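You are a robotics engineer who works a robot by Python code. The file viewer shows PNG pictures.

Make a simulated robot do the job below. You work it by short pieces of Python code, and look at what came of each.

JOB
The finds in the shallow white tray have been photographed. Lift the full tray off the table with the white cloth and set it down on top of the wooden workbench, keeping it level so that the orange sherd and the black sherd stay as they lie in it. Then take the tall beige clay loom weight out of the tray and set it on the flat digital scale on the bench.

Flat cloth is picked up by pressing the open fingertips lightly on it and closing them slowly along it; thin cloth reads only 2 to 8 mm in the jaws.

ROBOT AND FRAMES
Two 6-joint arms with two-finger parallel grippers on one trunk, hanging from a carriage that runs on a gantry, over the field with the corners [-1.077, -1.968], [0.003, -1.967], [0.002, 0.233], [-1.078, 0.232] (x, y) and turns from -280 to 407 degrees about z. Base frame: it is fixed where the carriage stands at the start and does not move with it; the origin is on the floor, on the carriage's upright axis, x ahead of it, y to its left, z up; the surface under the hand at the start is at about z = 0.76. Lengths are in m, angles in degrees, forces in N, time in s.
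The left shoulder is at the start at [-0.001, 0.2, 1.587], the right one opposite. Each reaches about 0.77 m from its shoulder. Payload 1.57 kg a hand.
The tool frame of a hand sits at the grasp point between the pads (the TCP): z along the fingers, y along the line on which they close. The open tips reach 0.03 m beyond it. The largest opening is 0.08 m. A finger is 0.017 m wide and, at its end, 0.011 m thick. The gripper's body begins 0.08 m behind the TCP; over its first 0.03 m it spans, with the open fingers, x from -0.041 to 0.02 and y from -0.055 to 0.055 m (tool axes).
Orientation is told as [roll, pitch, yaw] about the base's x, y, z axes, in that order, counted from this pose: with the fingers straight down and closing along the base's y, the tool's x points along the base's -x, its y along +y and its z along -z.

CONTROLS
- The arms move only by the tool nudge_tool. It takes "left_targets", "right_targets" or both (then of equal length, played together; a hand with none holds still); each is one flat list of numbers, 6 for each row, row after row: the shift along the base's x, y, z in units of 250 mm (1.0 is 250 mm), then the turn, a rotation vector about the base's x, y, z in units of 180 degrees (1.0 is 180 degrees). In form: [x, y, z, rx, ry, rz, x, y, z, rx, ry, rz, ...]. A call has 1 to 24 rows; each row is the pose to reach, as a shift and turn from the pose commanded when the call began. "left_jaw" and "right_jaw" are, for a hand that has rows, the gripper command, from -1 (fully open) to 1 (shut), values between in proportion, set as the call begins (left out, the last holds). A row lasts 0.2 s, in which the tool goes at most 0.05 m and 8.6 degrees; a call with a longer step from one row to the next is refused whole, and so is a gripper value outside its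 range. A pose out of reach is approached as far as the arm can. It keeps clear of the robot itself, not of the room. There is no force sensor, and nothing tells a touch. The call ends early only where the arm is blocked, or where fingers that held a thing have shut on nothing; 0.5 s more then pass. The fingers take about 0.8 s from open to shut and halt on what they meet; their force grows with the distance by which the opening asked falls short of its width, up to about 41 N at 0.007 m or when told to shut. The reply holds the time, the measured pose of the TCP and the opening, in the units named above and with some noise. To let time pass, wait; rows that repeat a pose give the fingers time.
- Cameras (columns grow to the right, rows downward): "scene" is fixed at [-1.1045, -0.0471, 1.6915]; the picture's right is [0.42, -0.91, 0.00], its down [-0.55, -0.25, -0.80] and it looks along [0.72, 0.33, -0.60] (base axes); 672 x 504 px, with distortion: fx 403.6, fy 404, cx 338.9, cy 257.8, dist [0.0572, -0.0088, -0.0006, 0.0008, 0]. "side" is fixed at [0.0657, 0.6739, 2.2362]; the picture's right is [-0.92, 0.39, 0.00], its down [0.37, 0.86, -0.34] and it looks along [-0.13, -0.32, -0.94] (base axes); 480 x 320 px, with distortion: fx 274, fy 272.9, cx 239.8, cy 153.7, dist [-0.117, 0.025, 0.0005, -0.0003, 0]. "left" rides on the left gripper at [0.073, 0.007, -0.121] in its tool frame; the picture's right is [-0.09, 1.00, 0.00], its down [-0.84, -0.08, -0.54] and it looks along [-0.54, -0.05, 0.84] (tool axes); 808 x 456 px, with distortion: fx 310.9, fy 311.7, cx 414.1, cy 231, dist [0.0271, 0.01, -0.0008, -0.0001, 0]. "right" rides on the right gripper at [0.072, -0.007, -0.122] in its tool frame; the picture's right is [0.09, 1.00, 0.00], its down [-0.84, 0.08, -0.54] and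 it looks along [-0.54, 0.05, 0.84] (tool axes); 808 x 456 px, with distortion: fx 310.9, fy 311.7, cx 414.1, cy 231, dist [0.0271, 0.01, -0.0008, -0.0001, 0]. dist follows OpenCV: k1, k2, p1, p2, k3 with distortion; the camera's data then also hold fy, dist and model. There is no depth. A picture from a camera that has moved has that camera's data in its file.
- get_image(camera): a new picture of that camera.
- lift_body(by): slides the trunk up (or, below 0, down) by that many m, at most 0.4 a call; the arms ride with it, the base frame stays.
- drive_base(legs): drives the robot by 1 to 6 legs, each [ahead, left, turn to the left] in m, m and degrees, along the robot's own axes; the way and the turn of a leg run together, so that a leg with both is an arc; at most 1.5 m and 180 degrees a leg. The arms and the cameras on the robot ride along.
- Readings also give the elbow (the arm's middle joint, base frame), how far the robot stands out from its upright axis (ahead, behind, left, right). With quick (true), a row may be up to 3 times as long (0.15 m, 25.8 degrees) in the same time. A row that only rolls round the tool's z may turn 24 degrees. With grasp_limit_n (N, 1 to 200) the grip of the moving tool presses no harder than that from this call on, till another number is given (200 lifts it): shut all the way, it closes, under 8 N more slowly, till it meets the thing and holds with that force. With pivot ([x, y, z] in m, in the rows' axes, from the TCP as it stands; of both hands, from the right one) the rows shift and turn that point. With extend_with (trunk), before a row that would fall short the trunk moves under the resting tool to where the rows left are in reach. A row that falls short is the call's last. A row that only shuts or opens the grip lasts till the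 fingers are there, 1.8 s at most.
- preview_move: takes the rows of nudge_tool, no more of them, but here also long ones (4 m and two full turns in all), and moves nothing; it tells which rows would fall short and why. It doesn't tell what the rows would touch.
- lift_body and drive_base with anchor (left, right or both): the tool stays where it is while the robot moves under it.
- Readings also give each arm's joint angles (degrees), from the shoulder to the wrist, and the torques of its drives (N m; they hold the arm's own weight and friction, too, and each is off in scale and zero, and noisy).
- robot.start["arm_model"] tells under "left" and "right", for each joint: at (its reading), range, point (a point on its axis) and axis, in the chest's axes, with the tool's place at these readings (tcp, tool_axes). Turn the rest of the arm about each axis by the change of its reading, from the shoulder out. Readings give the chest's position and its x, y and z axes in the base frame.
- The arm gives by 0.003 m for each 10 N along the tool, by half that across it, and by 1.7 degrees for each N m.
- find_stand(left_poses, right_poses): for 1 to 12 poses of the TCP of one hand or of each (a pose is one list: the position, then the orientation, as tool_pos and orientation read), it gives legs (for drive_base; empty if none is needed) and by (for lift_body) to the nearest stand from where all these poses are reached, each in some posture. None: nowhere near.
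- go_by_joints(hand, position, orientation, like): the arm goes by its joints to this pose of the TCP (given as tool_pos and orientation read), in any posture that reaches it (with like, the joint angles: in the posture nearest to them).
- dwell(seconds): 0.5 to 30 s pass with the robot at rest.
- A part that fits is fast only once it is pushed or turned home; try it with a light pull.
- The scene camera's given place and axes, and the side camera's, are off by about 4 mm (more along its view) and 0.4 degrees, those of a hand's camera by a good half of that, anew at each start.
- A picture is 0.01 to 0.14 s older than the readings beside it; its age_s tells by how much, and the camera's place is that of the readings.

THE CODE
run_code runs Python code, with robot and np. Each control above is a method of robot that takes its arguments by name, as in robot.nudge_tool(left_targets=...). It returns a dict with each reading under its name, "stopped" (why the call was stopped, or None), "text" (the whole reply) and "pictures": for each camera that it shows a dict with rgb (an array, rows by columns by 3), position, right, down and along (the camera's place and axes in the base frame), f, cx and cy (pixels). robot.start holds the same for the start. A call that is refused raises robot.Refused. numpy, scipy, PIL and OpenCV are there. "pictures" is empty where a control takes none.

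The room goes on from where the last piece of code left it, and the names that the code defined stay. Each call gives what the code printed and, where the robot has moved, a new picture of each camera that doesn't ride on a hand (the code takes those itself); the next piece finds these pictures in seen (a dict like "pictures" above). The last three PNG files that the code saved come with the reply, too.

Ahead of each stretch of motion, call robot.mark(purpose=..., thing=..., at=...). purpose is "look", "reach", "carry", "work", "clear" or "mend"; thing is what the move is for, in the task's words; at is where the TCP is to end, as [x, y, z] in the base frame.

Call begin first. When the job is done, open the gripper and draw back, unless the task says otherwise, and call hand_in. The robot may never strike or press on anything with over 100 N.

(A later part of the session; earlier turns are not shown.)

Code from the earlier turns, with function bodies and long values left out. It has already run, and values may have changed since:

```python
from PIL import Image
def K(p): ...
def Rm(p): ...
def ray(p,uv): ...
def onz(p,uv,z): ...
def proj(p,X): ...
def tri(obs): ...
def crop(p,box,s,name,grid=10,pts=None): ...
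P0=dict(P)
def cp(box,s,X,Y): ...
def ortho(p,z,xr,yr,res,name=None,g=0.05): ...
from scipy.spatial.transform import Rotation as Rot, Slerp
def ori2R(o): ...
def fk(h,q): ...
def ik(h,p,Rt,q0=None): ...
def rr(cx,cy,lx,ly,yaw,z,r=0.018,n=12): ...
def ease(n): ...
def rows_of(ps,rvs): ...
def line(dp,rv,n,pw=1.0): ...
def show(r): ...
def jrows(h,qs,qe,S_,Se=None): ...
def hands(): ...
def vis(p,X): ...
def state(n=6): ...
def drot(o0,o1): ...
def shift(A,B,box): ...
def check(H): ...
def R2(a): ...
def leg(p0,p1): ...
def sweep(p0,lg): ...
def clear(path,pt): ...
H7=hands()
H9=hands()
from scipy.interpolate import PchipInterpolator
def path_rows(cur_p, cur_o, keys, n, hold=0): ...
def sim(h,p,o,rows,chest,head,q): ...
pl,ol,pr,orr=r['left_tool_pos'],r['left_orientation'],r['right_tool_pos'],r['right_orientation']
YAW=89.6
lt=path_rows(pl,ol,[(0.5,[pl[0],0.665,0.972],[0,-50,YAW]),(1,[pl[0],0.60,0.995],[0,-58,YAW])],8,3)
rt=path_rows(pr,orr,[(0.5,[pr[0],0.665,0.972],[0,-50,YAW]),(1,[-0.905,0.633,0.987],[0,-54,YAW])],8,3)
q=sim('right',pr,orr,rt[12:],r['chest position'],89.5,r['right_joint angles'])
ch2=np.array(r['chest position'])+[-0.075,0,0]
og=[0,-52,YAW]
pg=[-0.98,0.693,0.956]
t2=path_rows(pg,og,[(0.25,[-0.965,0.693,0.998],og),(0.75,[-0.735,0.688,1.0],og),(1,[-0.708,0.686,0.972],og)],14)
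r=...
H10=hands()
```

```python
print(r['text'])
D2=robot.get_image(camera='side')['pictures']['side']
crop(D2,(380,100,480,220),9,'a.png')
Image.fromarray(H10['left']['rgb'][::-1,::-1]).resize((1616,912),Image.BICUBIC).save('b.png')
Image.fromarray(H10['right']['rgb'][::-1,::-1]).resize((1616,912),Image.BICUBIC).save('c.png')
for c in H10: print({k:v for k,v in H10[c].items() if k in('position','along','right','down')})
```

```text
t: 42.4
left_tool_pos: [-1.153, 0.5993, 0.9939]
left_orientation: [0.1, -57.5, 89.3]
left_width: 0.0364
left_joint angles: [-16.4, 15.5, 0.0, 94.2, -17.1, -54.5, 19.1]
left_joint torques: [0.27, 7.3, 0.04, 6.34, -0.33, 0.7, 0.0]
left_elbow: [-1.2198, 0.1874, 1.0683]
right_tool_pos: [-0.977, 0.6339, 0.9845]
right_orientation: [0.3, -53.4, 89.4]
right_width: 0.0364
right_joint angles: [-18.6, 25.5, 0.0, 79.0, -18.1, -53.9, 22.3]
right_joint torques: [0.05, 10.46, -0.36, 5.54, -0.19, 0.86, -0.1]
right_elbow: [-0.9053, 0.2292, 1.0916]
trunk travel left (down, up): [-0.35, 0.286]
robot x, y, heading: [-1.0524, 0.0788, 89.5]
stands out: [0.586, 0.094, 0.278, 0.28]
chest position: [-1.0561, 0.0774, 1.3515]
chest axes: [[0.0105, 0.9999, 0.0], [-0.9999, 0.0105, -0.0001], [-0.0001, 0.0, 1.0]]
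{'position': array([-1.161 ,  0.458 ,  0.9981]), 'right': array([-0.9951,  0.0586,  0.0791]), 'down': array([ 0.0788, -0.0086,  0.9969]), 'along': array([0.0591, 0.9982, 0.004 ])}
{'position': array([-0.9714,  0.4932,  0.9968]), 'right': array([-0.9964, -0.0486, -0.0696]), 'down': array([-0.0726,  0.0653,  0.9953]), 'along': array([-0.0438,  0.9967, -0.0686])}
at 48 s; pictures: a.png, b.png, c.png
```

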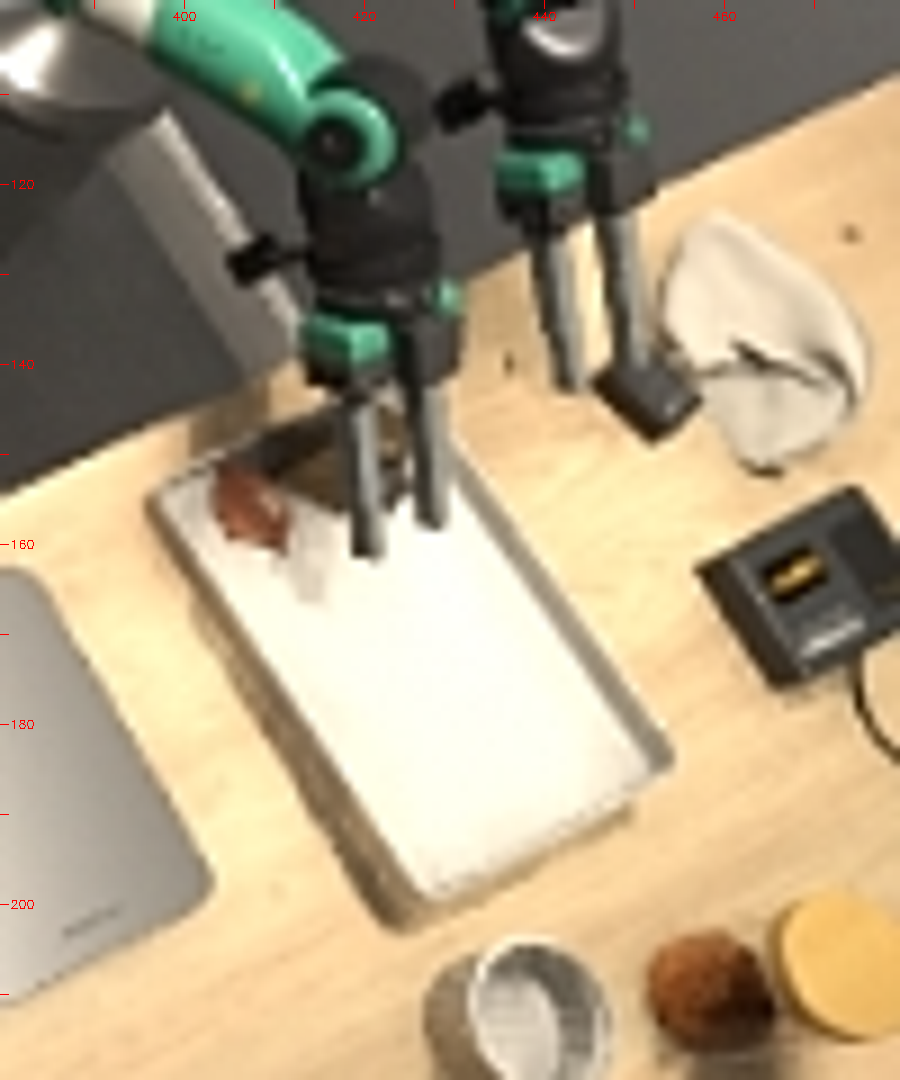

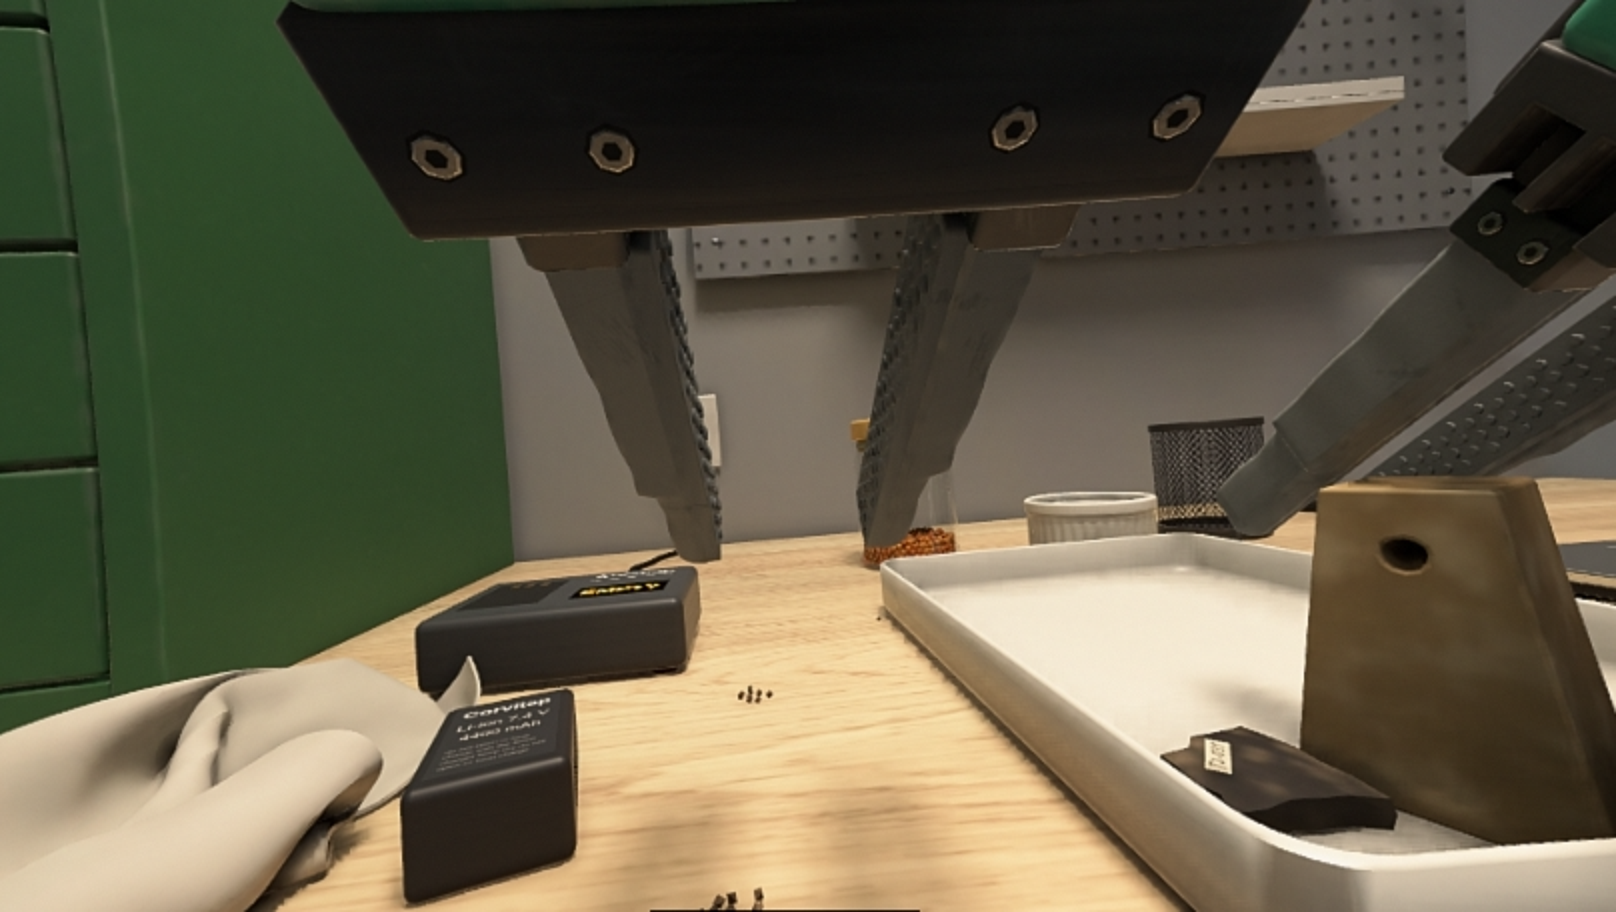

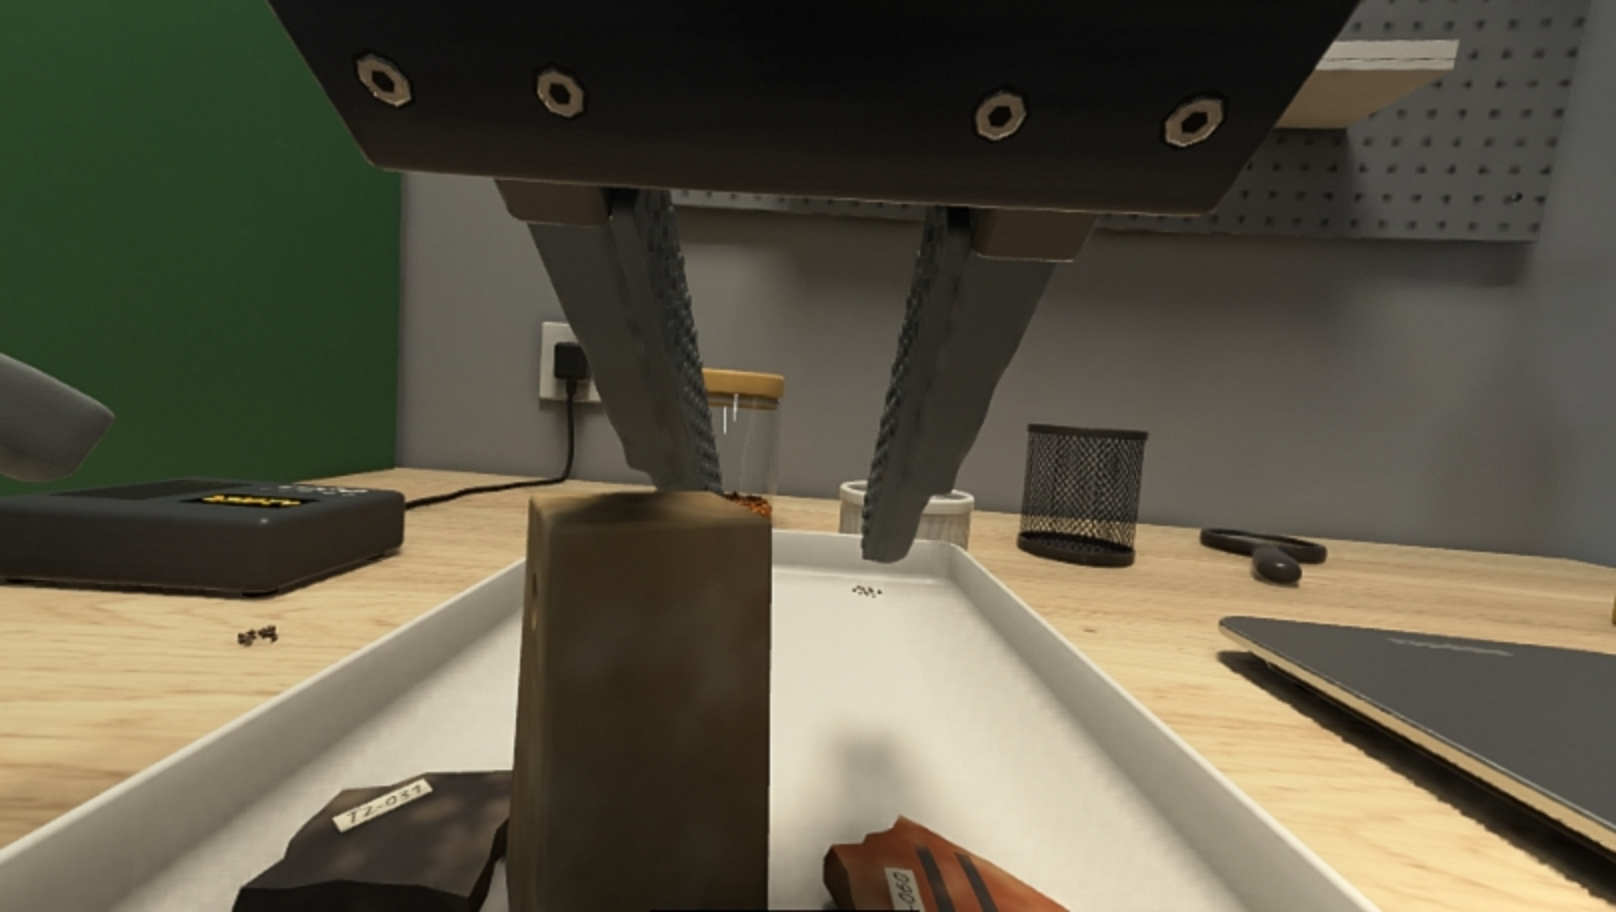

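```python
seq=[]
for i in range(4):
    g=robot.get_image(camera='left');seq.append(g['pictures']['left']);print(g['text'][:80])
g=robot.get_image(camera='right');rr2=g['pictures']['right']
def dif(a,b): return np.clip(128+2*(a['rgb'].astype(int)-b['rgb']),0,255).astype('uint8')[::-1,::-1]
Image.fromarray(np.vstack([np.hstack([seq[3]['rgb'][::-1,::-1],rr2['rgb'][::-1,::-1]]),np.hstack([dif(seq[0],H10['left']),dif(rr2,H10['right'])]),np.hstack([dif(seq[1],seq[0]),dif(seq[3],seq[2])])])).save('a.png')
```

```text
taken
taken
taken
taken
at 54 s; pictures: a.png
```

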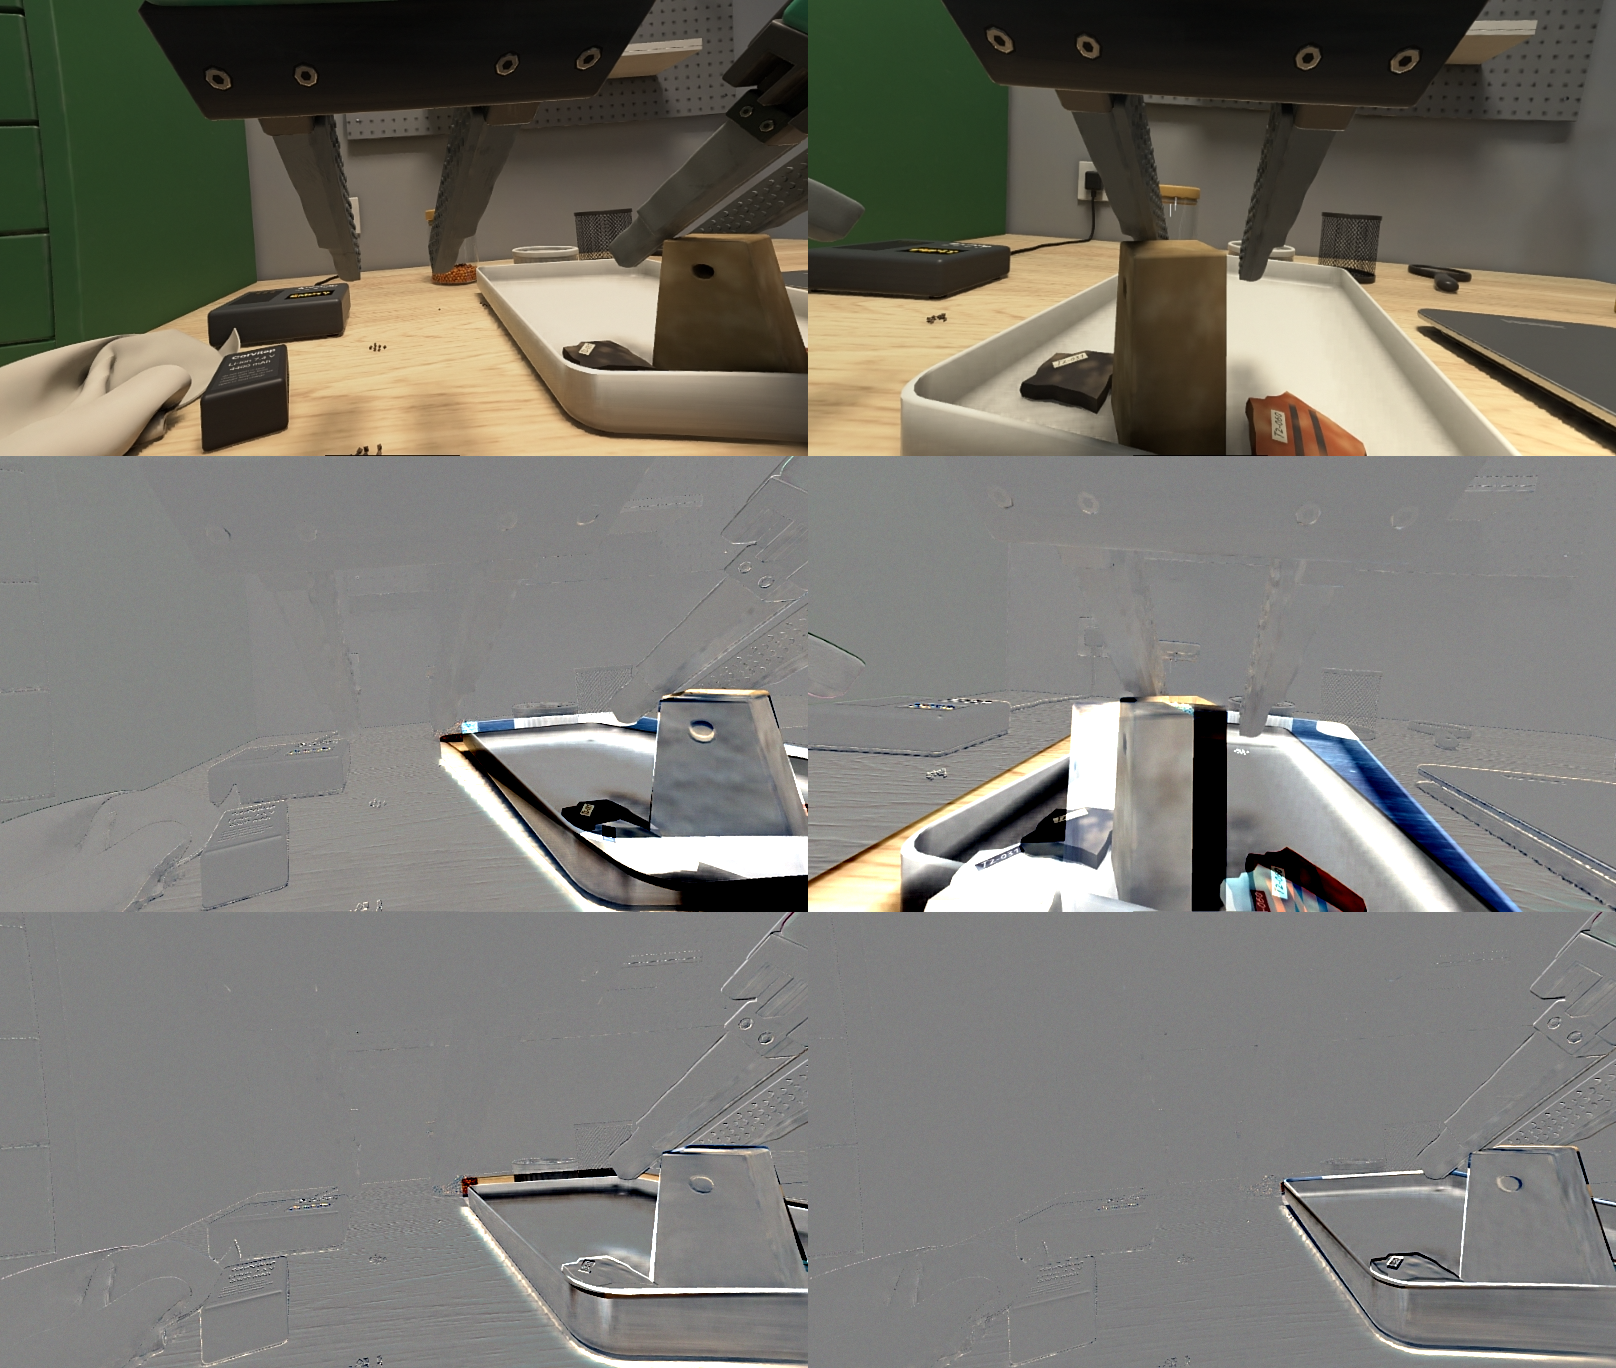

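```python
def run_of(p,v,u0,u1):
    row=p['rgb'][v-2:v+3].astype(float).mean(0);m=(row[:,0]<160)&(row[:,2]<0.72*row[:,0])&(row[:,2]<85);m[:u0]=False;m[u1:]=False
    d=np.diff(np.r_[0,m.astype(int),0]);a=np.where(d==1)[0];b=np.where(d==-1)[0];i=np.argmax(b-a);return a[i]-.5,b[i]-.5
def wcentre(pl_,pr_):
    A=[];B=[];info=[]
    for p,(u0,u1) in((pl_,(0,260)),(pr_,(230,600))):
        a,b=run_of(p,165,u0,u1);info.append((a,b));d=sum(x[:2]/np.linalg.norm(x[:2]) for x in(ray(p,(a,165))[1],ray(p,(b,165))[1]))
        n=np.array([-d[1],d[0]]);A.append(n);B.append(n@p['position'][:2])
    return np.linalg.solve(A,B),info
c0=wcentre(seq[3],rr2)
A1={c:robot.get_image(camera=c)['pictures'][c] for c in('left','right')}
c1=wcentre(A1['left'],A1['right']);print(c0,c1)
if np.linalg.norm(c1[0]-[-0.983,0.619])<0.03:
    c=c1[0]+np.clip((c1[0]-c0[0])*0.5,-.006,.006);yw=109.5;dr_=np.array([np.cos(np.radians(yw)),np.sin(np.radians(yw))])
    pg=np.r_[c-0.004*dr_,0.957];og=[0,-53.5,yw];pr,orr=r['right_tool_pos'],r['right_orientation']
    robot.mark(purpose='reach',thing='tall beige clay loom weight',at=[float(v) for v in pg])
    mid=np.r_[c+dr_*max(0.0,(pr[1]-c[1])),0.985]
    r=robot.nudge_tool(right_targets=path_rows(pr,orr,[(0.45,mid,[0,-54,100]),(1,pg,og)],8),right_jaw=-1);print(r['stopped'],r['right_tool_pos'],r['right_orientation'],r['right_joint angles'])
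    if not r['stopped']:
        r=robot.nudge_tool(right_targets=[0]*6,right_jaw=1,grasp_limit_n=22);print(r['right_width'],r['t']);GW=r
        if 0.026<r['right_width']<0.04:
            robot.mark(purpose='carry',thing='tall beige clay loom weight',at=[-0.71,0.68,0.973])
            r=robot.lift_body(by=0.06)
show(r)
A2={c:robot.get_image(camera=c)['pictures'][c] for c in('left','right')};A3=robot.get_image(camera='left')['pictures']['left']
fl=lambda p:p['rgb'][::-1,::-1]
Image.fromarray(np.vstack([np.hstack([fl(A1['left']),fl(A1['right'])]),np.hstack([fl(A2['left']),fl(A2['right'])]),np.hstack([fl(A3),dif(A3,A2['left'])])])).save('a.png',compress_level=1)
```

```text
(array([-0.9867,  0.6167]), [(np.float64(21.5), np.float64(148.5)), (np.float64(389.5), np.float64(498.5))]) (array([-0.9828,  0.62  ]), [(np.float64(28.5), np.float64(142.5)), (np.float64(376.5), np.float64(489.5))])
None [-0.9796, 0.6176, 0.9556] [-0.4, -53.5, 109.9] [-10.3, 21.0, 0.0, 79.5, 10.5, -47.9, -13.2]
0.0336 64.2
stopped None
t 65.9
left_tool_pos [-1.1532, 0.599, 1.0546]
left_orientation [0.2, -57.4, 89.3]
left_width 0.0364
left_joint angles [-16.4, 15.4, 0.0, 94.2, -17.2, -54.4, 19.1]
left_joint torques [0.2, 7.15, 0.08, 6.44, -0.29, 0.71, 0.0]
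left_elbow [-1.2237, 0.187, 1.1295]
right_tool_pos [-0.9812, 0.6169, 1.0148]
right_orientation [-0.4, -53.3, 110.0]
right_width 0.0338
right_joint angles [-10.4, 21.0, 0.0, 79.4, 10.4, -47.8, -13.1]
right_joint torques [0.08, 10.32, -0.37, 6.44, 0.13, 1.15, -0.03]
right_elbow [-0.8805, 0.2141, 1.1411]
trunk travel left (down, up) [-0.41, 0.226]
robot x, y, heading [-1.0524, 0.0788, 89.5]
stands out [0.577, 0.094, 0.278, 0.273]
chest position [-1.0566, 0.076, 1.4104]
chest axes [[0.0105, 0.9999, -0.0002], [-0.9999, 0.0105, 0.0], [0.0, 0.0002, 1.0]]
at 68 s; pictures: scene, side, a.png
```

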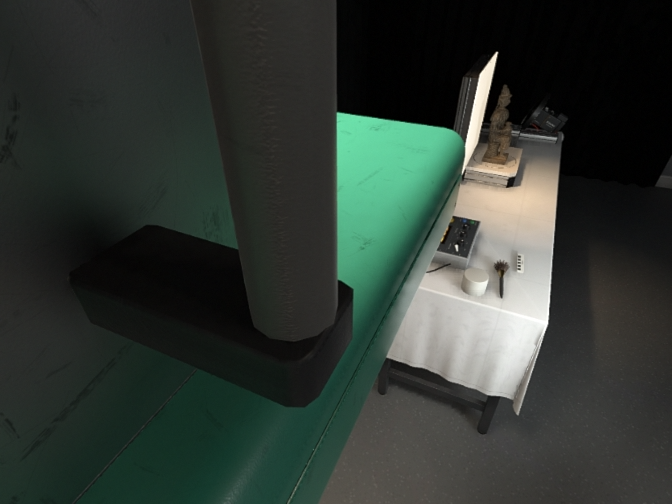

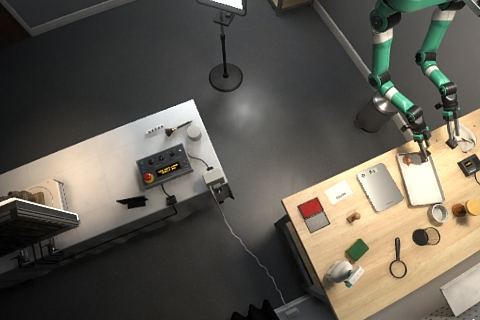

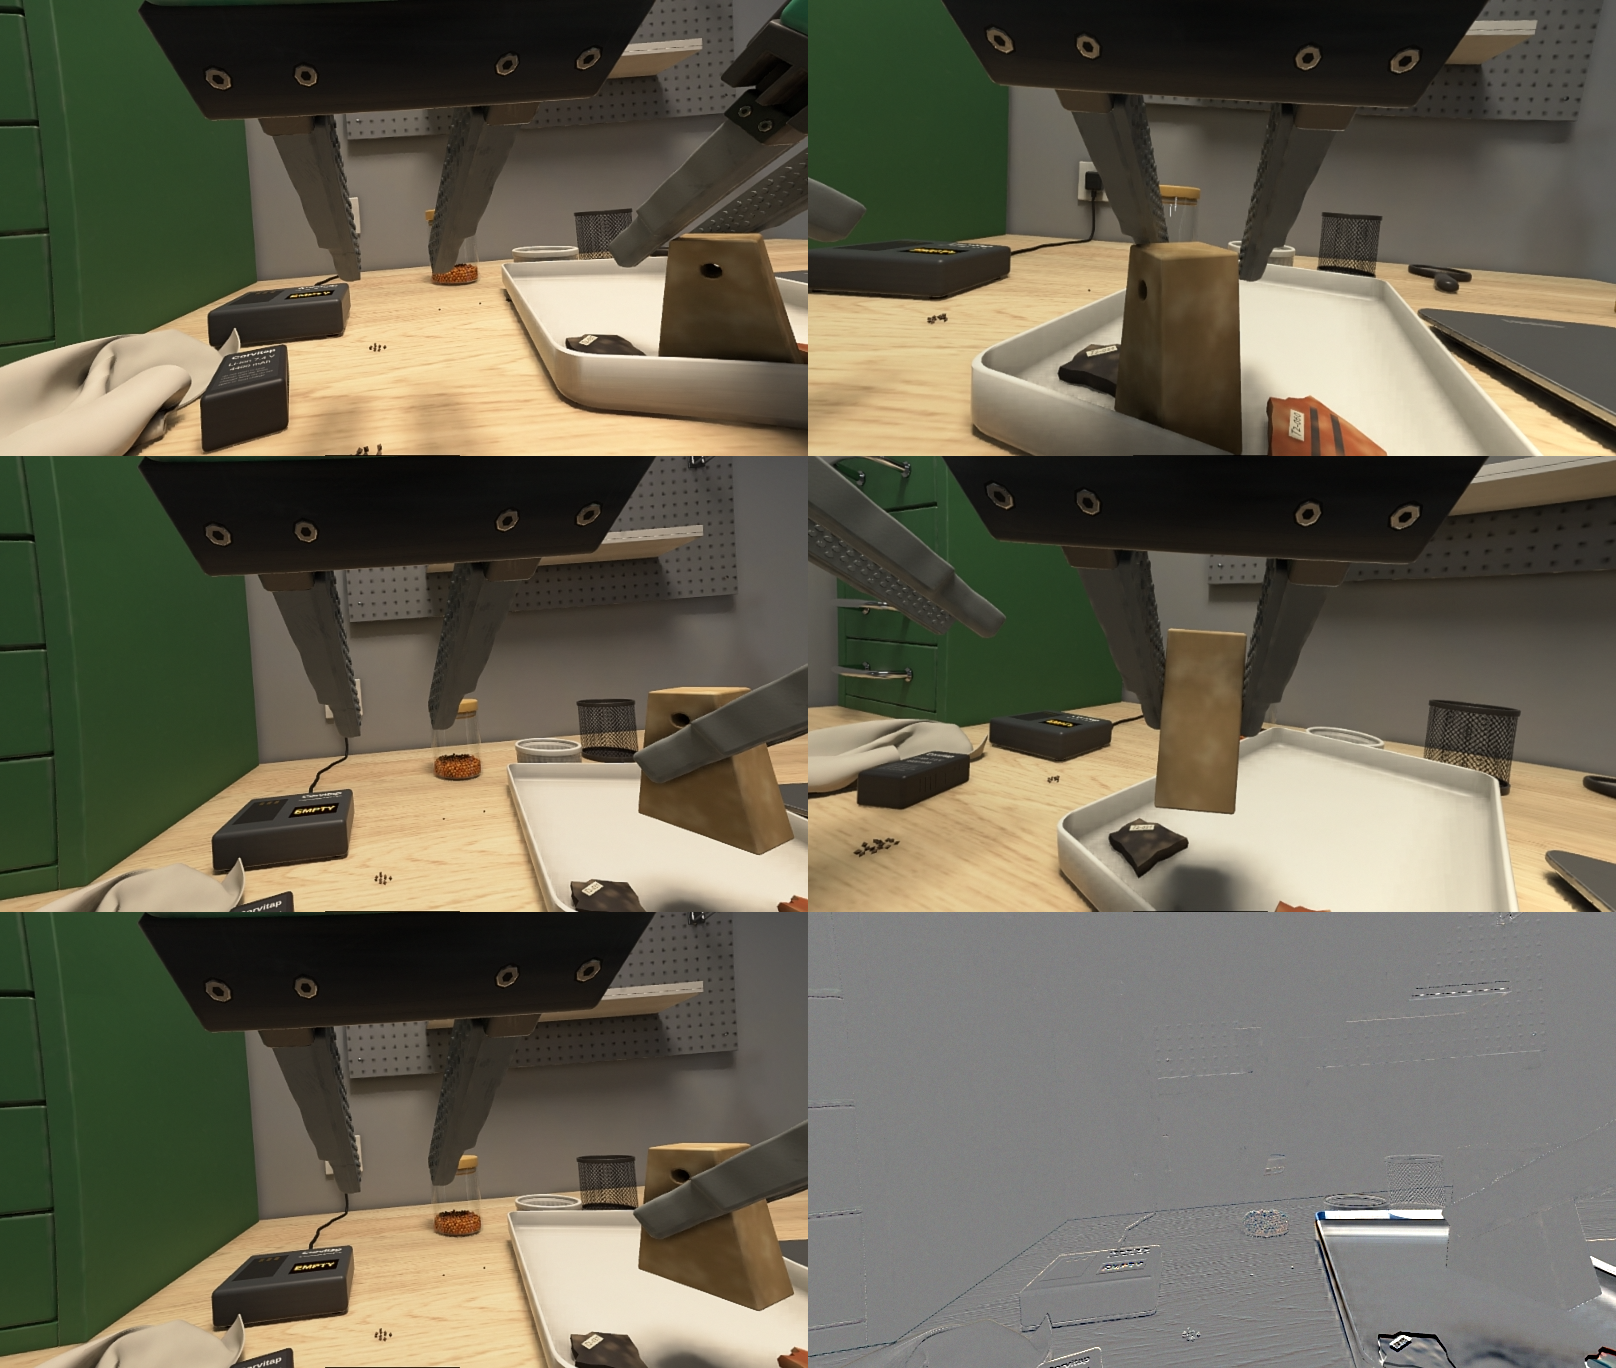

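```python
robot.mark(purpose='mend',thing='shallow white tray',at=[-0.85,0.67,0.936])
r=robot.lift_body(by=0.13)
r=robot.drive_base(legs=[leg(r['robot x, y, heading'],[-1.054,0.222,29.5])]);print(r['stopped'],r['robot x, y, heading'],r['t'])
def to_chest(r,p,o):
    A=np.array(r['chest axes']);return A@(np.array(p)-np.array(r['chest position'])),A@ori2R(o)
def joint_rows(r,h,p,o,n,q0=None):
    A=np.array(r['chest axes']);qs=np.array(r[h+'_joint angles'],float)
    pc,Rc=to_chest(r,p,o);pm,Rm_=to_chest(r,r[h+'_tool_pos'],r[h+'_orientation']);pf,Rf,_=fk(h,qs)
    qe,e=ik(h,pc+pf-pm,Rc,qs if q0 is None else q0)
    _,ps,rv=jrows(h,qs,qe,ease(n));return rows_of(ps@A,rv@A),qe,e
lt,qe,e=joint_rows(r,'left',[-0.85,0.668,0.985],[0,-36,70],12,[0,15,0,65,30,-50,-30]);print(qe,e)
pv=robot.preview_move(left_targets=lt)['text'];print(pv)
if 'every row' in pv and e<0.01: r=robot.nudge_tool(left_targets=lt,left_jaw=-0.3)
show(r)
B1={c:robot.get_image(camera=c)['pictures'][c] for c in('left','side')}
a=ortho(B1['left'],0.927,(-1.15,-0.70),(0.5,0.95),0.0007);b=ortho(B1['side'],0.927,(-1.15,-0.70),(0.5,0.95),0.0007)
Image.fromarray(np.hstack([a,b])).save('a.png',compress_level=1);Image.fromarray(fl(B1['left'])).save('b.png',compress_level=1)
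```

```text
None [-1.0544, 0.2187, 29.4] 75.0
[  0.5   7.9   0.   71.1 -28.2 -53.4  52. ] 0.0
every row is in reach
stopped None
t 78.8
left_tool_pos [-0.8505, 0.6684, 0.9864]
left_orientation [0.0, -36.2, 69.8]
left_width 0.0525
left_joint angles [0.6, 7.8, 0.0, 71.1, -28.1, -53.2, 51.8]
left_joint torques [0.57, 5.34, 0.05, 5.95, -0.3, 0.28, -0.09]
left_elbow [-1.0883, 0.4329, 1.2467]
right_tool_pos [-0.5525, 0.4251, 1.1462]
right_orientation [-0.2, -53.3, 49.8]
right_width 0.0338
right_joint angles [-10.3, 21.0, 0.0, 79.6, 10.5, -48.1, -13.1]
right_joint torques [0.01, 10.54, -0.36, 6.19, 0.18, 1.25, -0.06]
right_elbow [-0.8523, 0.136, 1.2695]
left joints allow a turn about the tool's z of [220.0, -120.0]
trunk travel left (down, up) [-0.54, 0.096]
robot x, y, heading [-1.0544, 0.2188, 29.4]
stands out [0.577, 0.094, 0.332, 0.273]
chest position [-1.0567, 0.2212, 1.5406]
chest axes [[0.8719, 0.4897, -0.0002], [-0.4897, 0.8719, 0.0], [0.0001, 0.0001, 1.0]]
at 81 s; pictures: scene, side, a.png, b.png
```

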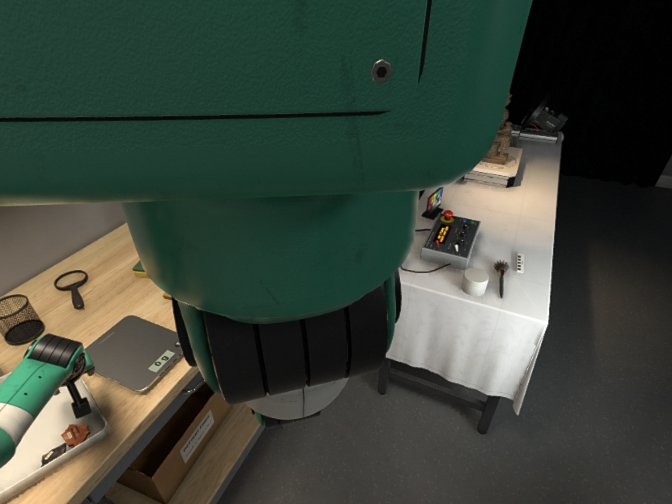

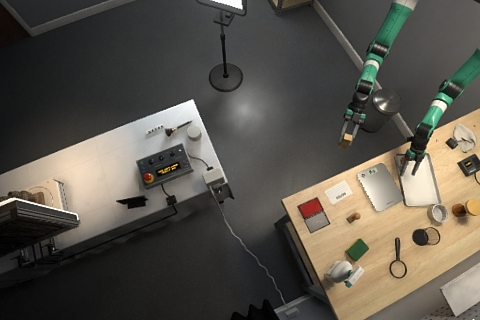

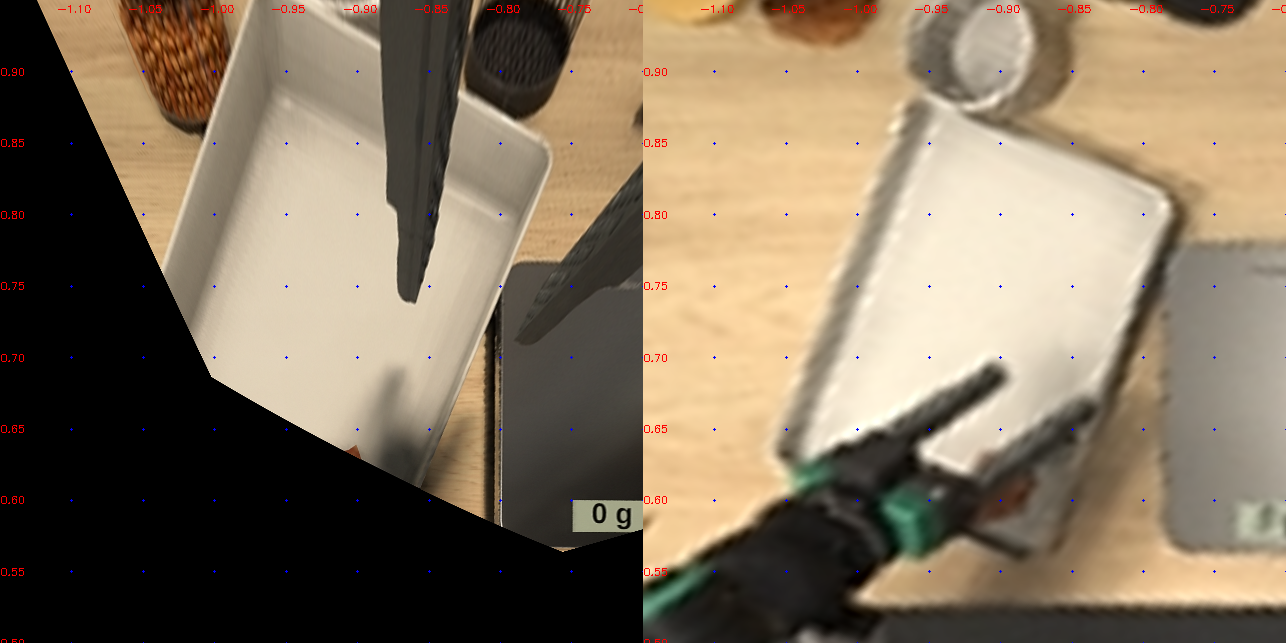

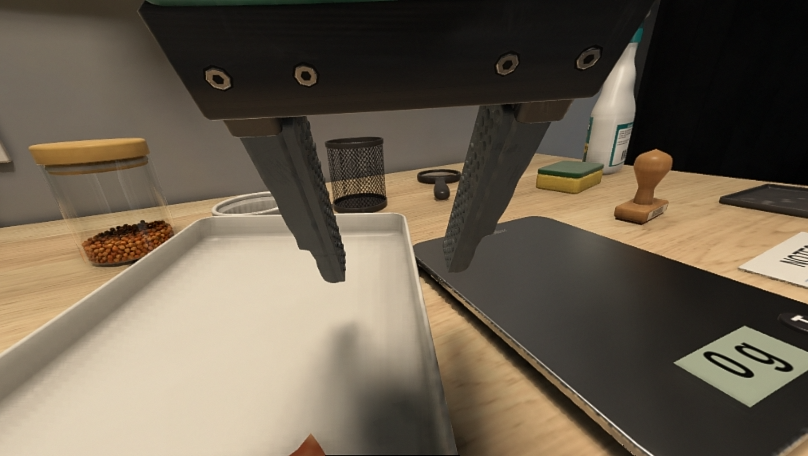

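```python
pl,ol=r['left_tool_pos'],r['left_orientation'];ot=[0,-36,71]
r=robot.nudge_tool(left_targets=path_rows(pl,ol,[(0.25,[-0.839,0.657,0.972],ot),(0.5,[-0.837,0.655,0.951],ot),(0.75,[-0.850,0.659,0.948],ot),(1,[-0.852,0.660,0.9365],ot)],9),left_jaw=0.0)
print(r['stopped'],r['left_tool_pos'],r['left_joint torques'])
r=robot.nudge_tool(left_targets=[0]*6,left_jaw=1,grasp_limit_n=200);print(r['left_width'],r['t']);GT=r
B2=robot.get_image(camera='left')['pictures']['left']
if 0.001<r['left_width']<0.006:
    r=robot.nudge_tool(left_targets=line([-0.011,-0.023,0.022],[0,0,0],5));print(r['stopped'],r['left_width'])
    if not r['stopped']: r=robot.lift_body(by=0.05)
show(r)
B3={c:robot.get_image(camera=c)['pictures'][c] for c in('left','right')}
Image.fromarray(np.vstack([fl(B2),fl(B3['left']),fl(B3['right'])])).save('a.png',compress_level=1)
```

```text
None [-0.8509, 0.6598, 0.9353] [-0.02, 6.41, -0.04, 4.42, -0.5, 0.29, 0.01]
0.0023 87.7
None 0.0025
stopped None
t 91.6
left_tool_pos [-0.8614, 0.6371, 1.0074]
left_orientation [-0.1, -35.9, 71.5]
left_width 0.0025
left_joint angles [-4.3, 5.5, 0.0, 66.8, -33.1, -50.8, 62.8]
left_joint torques [0.47, 6.11, 0.08, 5.96, -1.01, 0.23, -0.29]
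left_elbow [-1.0971, 0.4218, 1.2934]
right_tool_pos [-0.5505, 0.4232, 1.1958]
right_orientation [-0.5, -53.2, 49.9]
right_width 0.0338
right_joint angles [-10.3, 21.1, 0.0, 79.4, 10.5, -48.0, -13.2]
right_joint torques [0.11, 11.04, -0.28, 6.48, 0.18, 1.11, -0.04]
right_elbow [-0.8523, 0.1354, 1.3192]
trunk travel left (down, up) [-0.59, 0.046]
robot x, y, heading [-1.0544, 0.2188, 29.4]
stands out [0.577, 0.094, 0.292, 0.273]
chest position [-1.0563, 0.2216, 1.5915]
chest axes [[0.8719, 0.4897, -0.0002], [-0.4897, 0.8719, -0.0001], [0.0001, 0.0002, 1.0]]
at 92 s; pictures: scene, side, a.png
```

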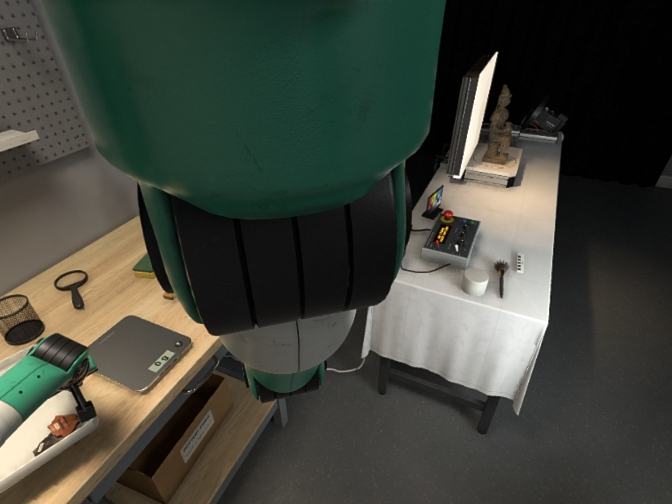

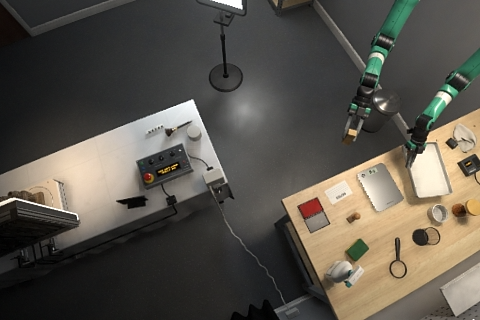

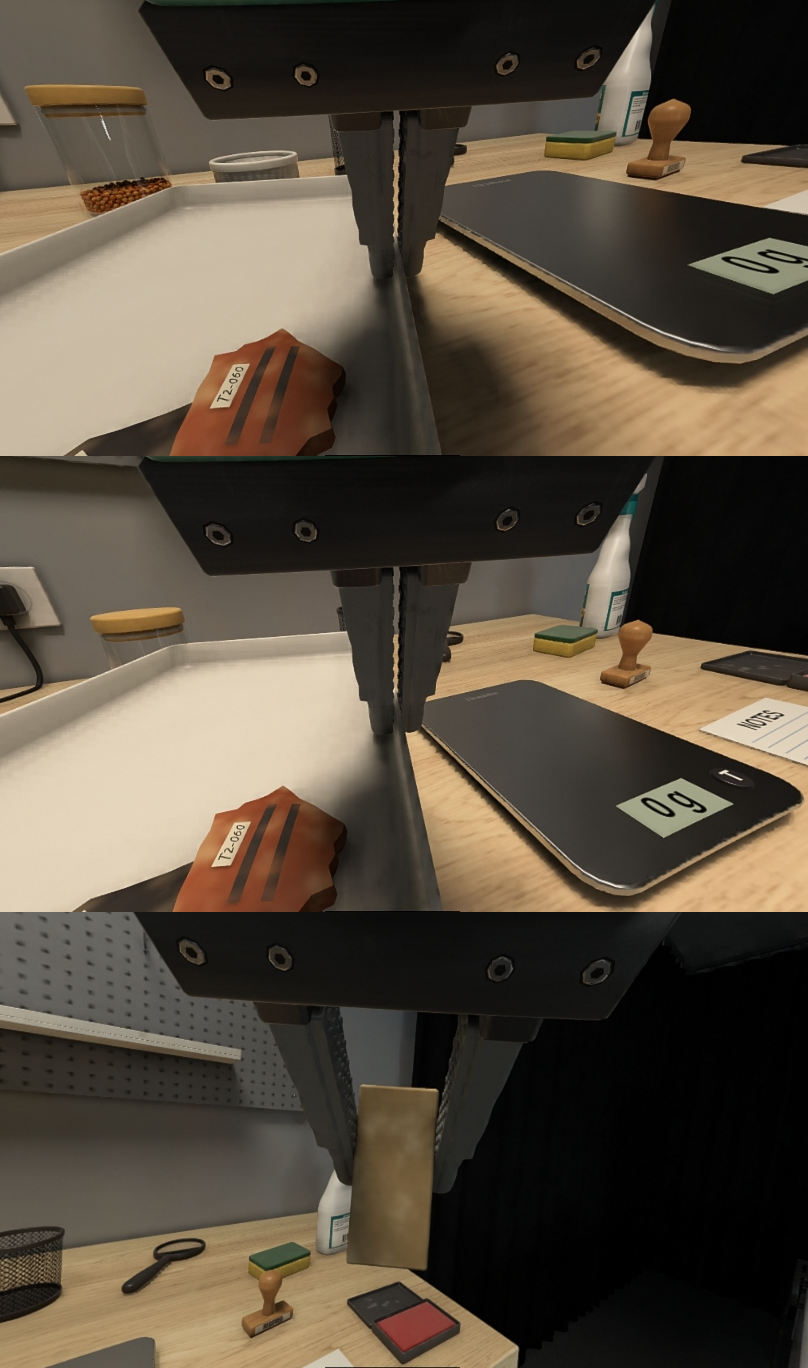

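```python
B4={c:robot.get_image(camera=c)['pictures'][c] for c in('left','side','scene')}
crop(B4['left'],(350,0,808,300),3,'a.png',grid=20)
x=ortho(P0['side'],0.90,(-1.25,-0.75),(0.5,0.92),0.0008);y=ortho(P0['scene'],0.90,(-1.25,-0.75),(0.5,0.92),0.0008)
z_=ortho(B4['side'],0.998,(-1.25,-0.75),(0.5,0.92),0.0008);w=ortho(B4['scene'],0.998,(-1.25,-0.75),(0.5,0.92),0.0008)
Image.fromarray(np.vstack([np.hstack([x,y]),np.hstack([z_,w])])).save('b.png')
ims=[ortho(p,0.901,(-1.2,-0.88),(0.68,0.92),0.0006) for p in(H7['left'],H10['left'],H10['right'],seq[3],A1['left'],A2['left'])]
Image.fromarray(np.vstack([np.hstack(ims[:3]),np.hstack(ims[3:])])).save('c.png')
```

```text
at 92 s; pictures: a.png, b.png, c.png
```

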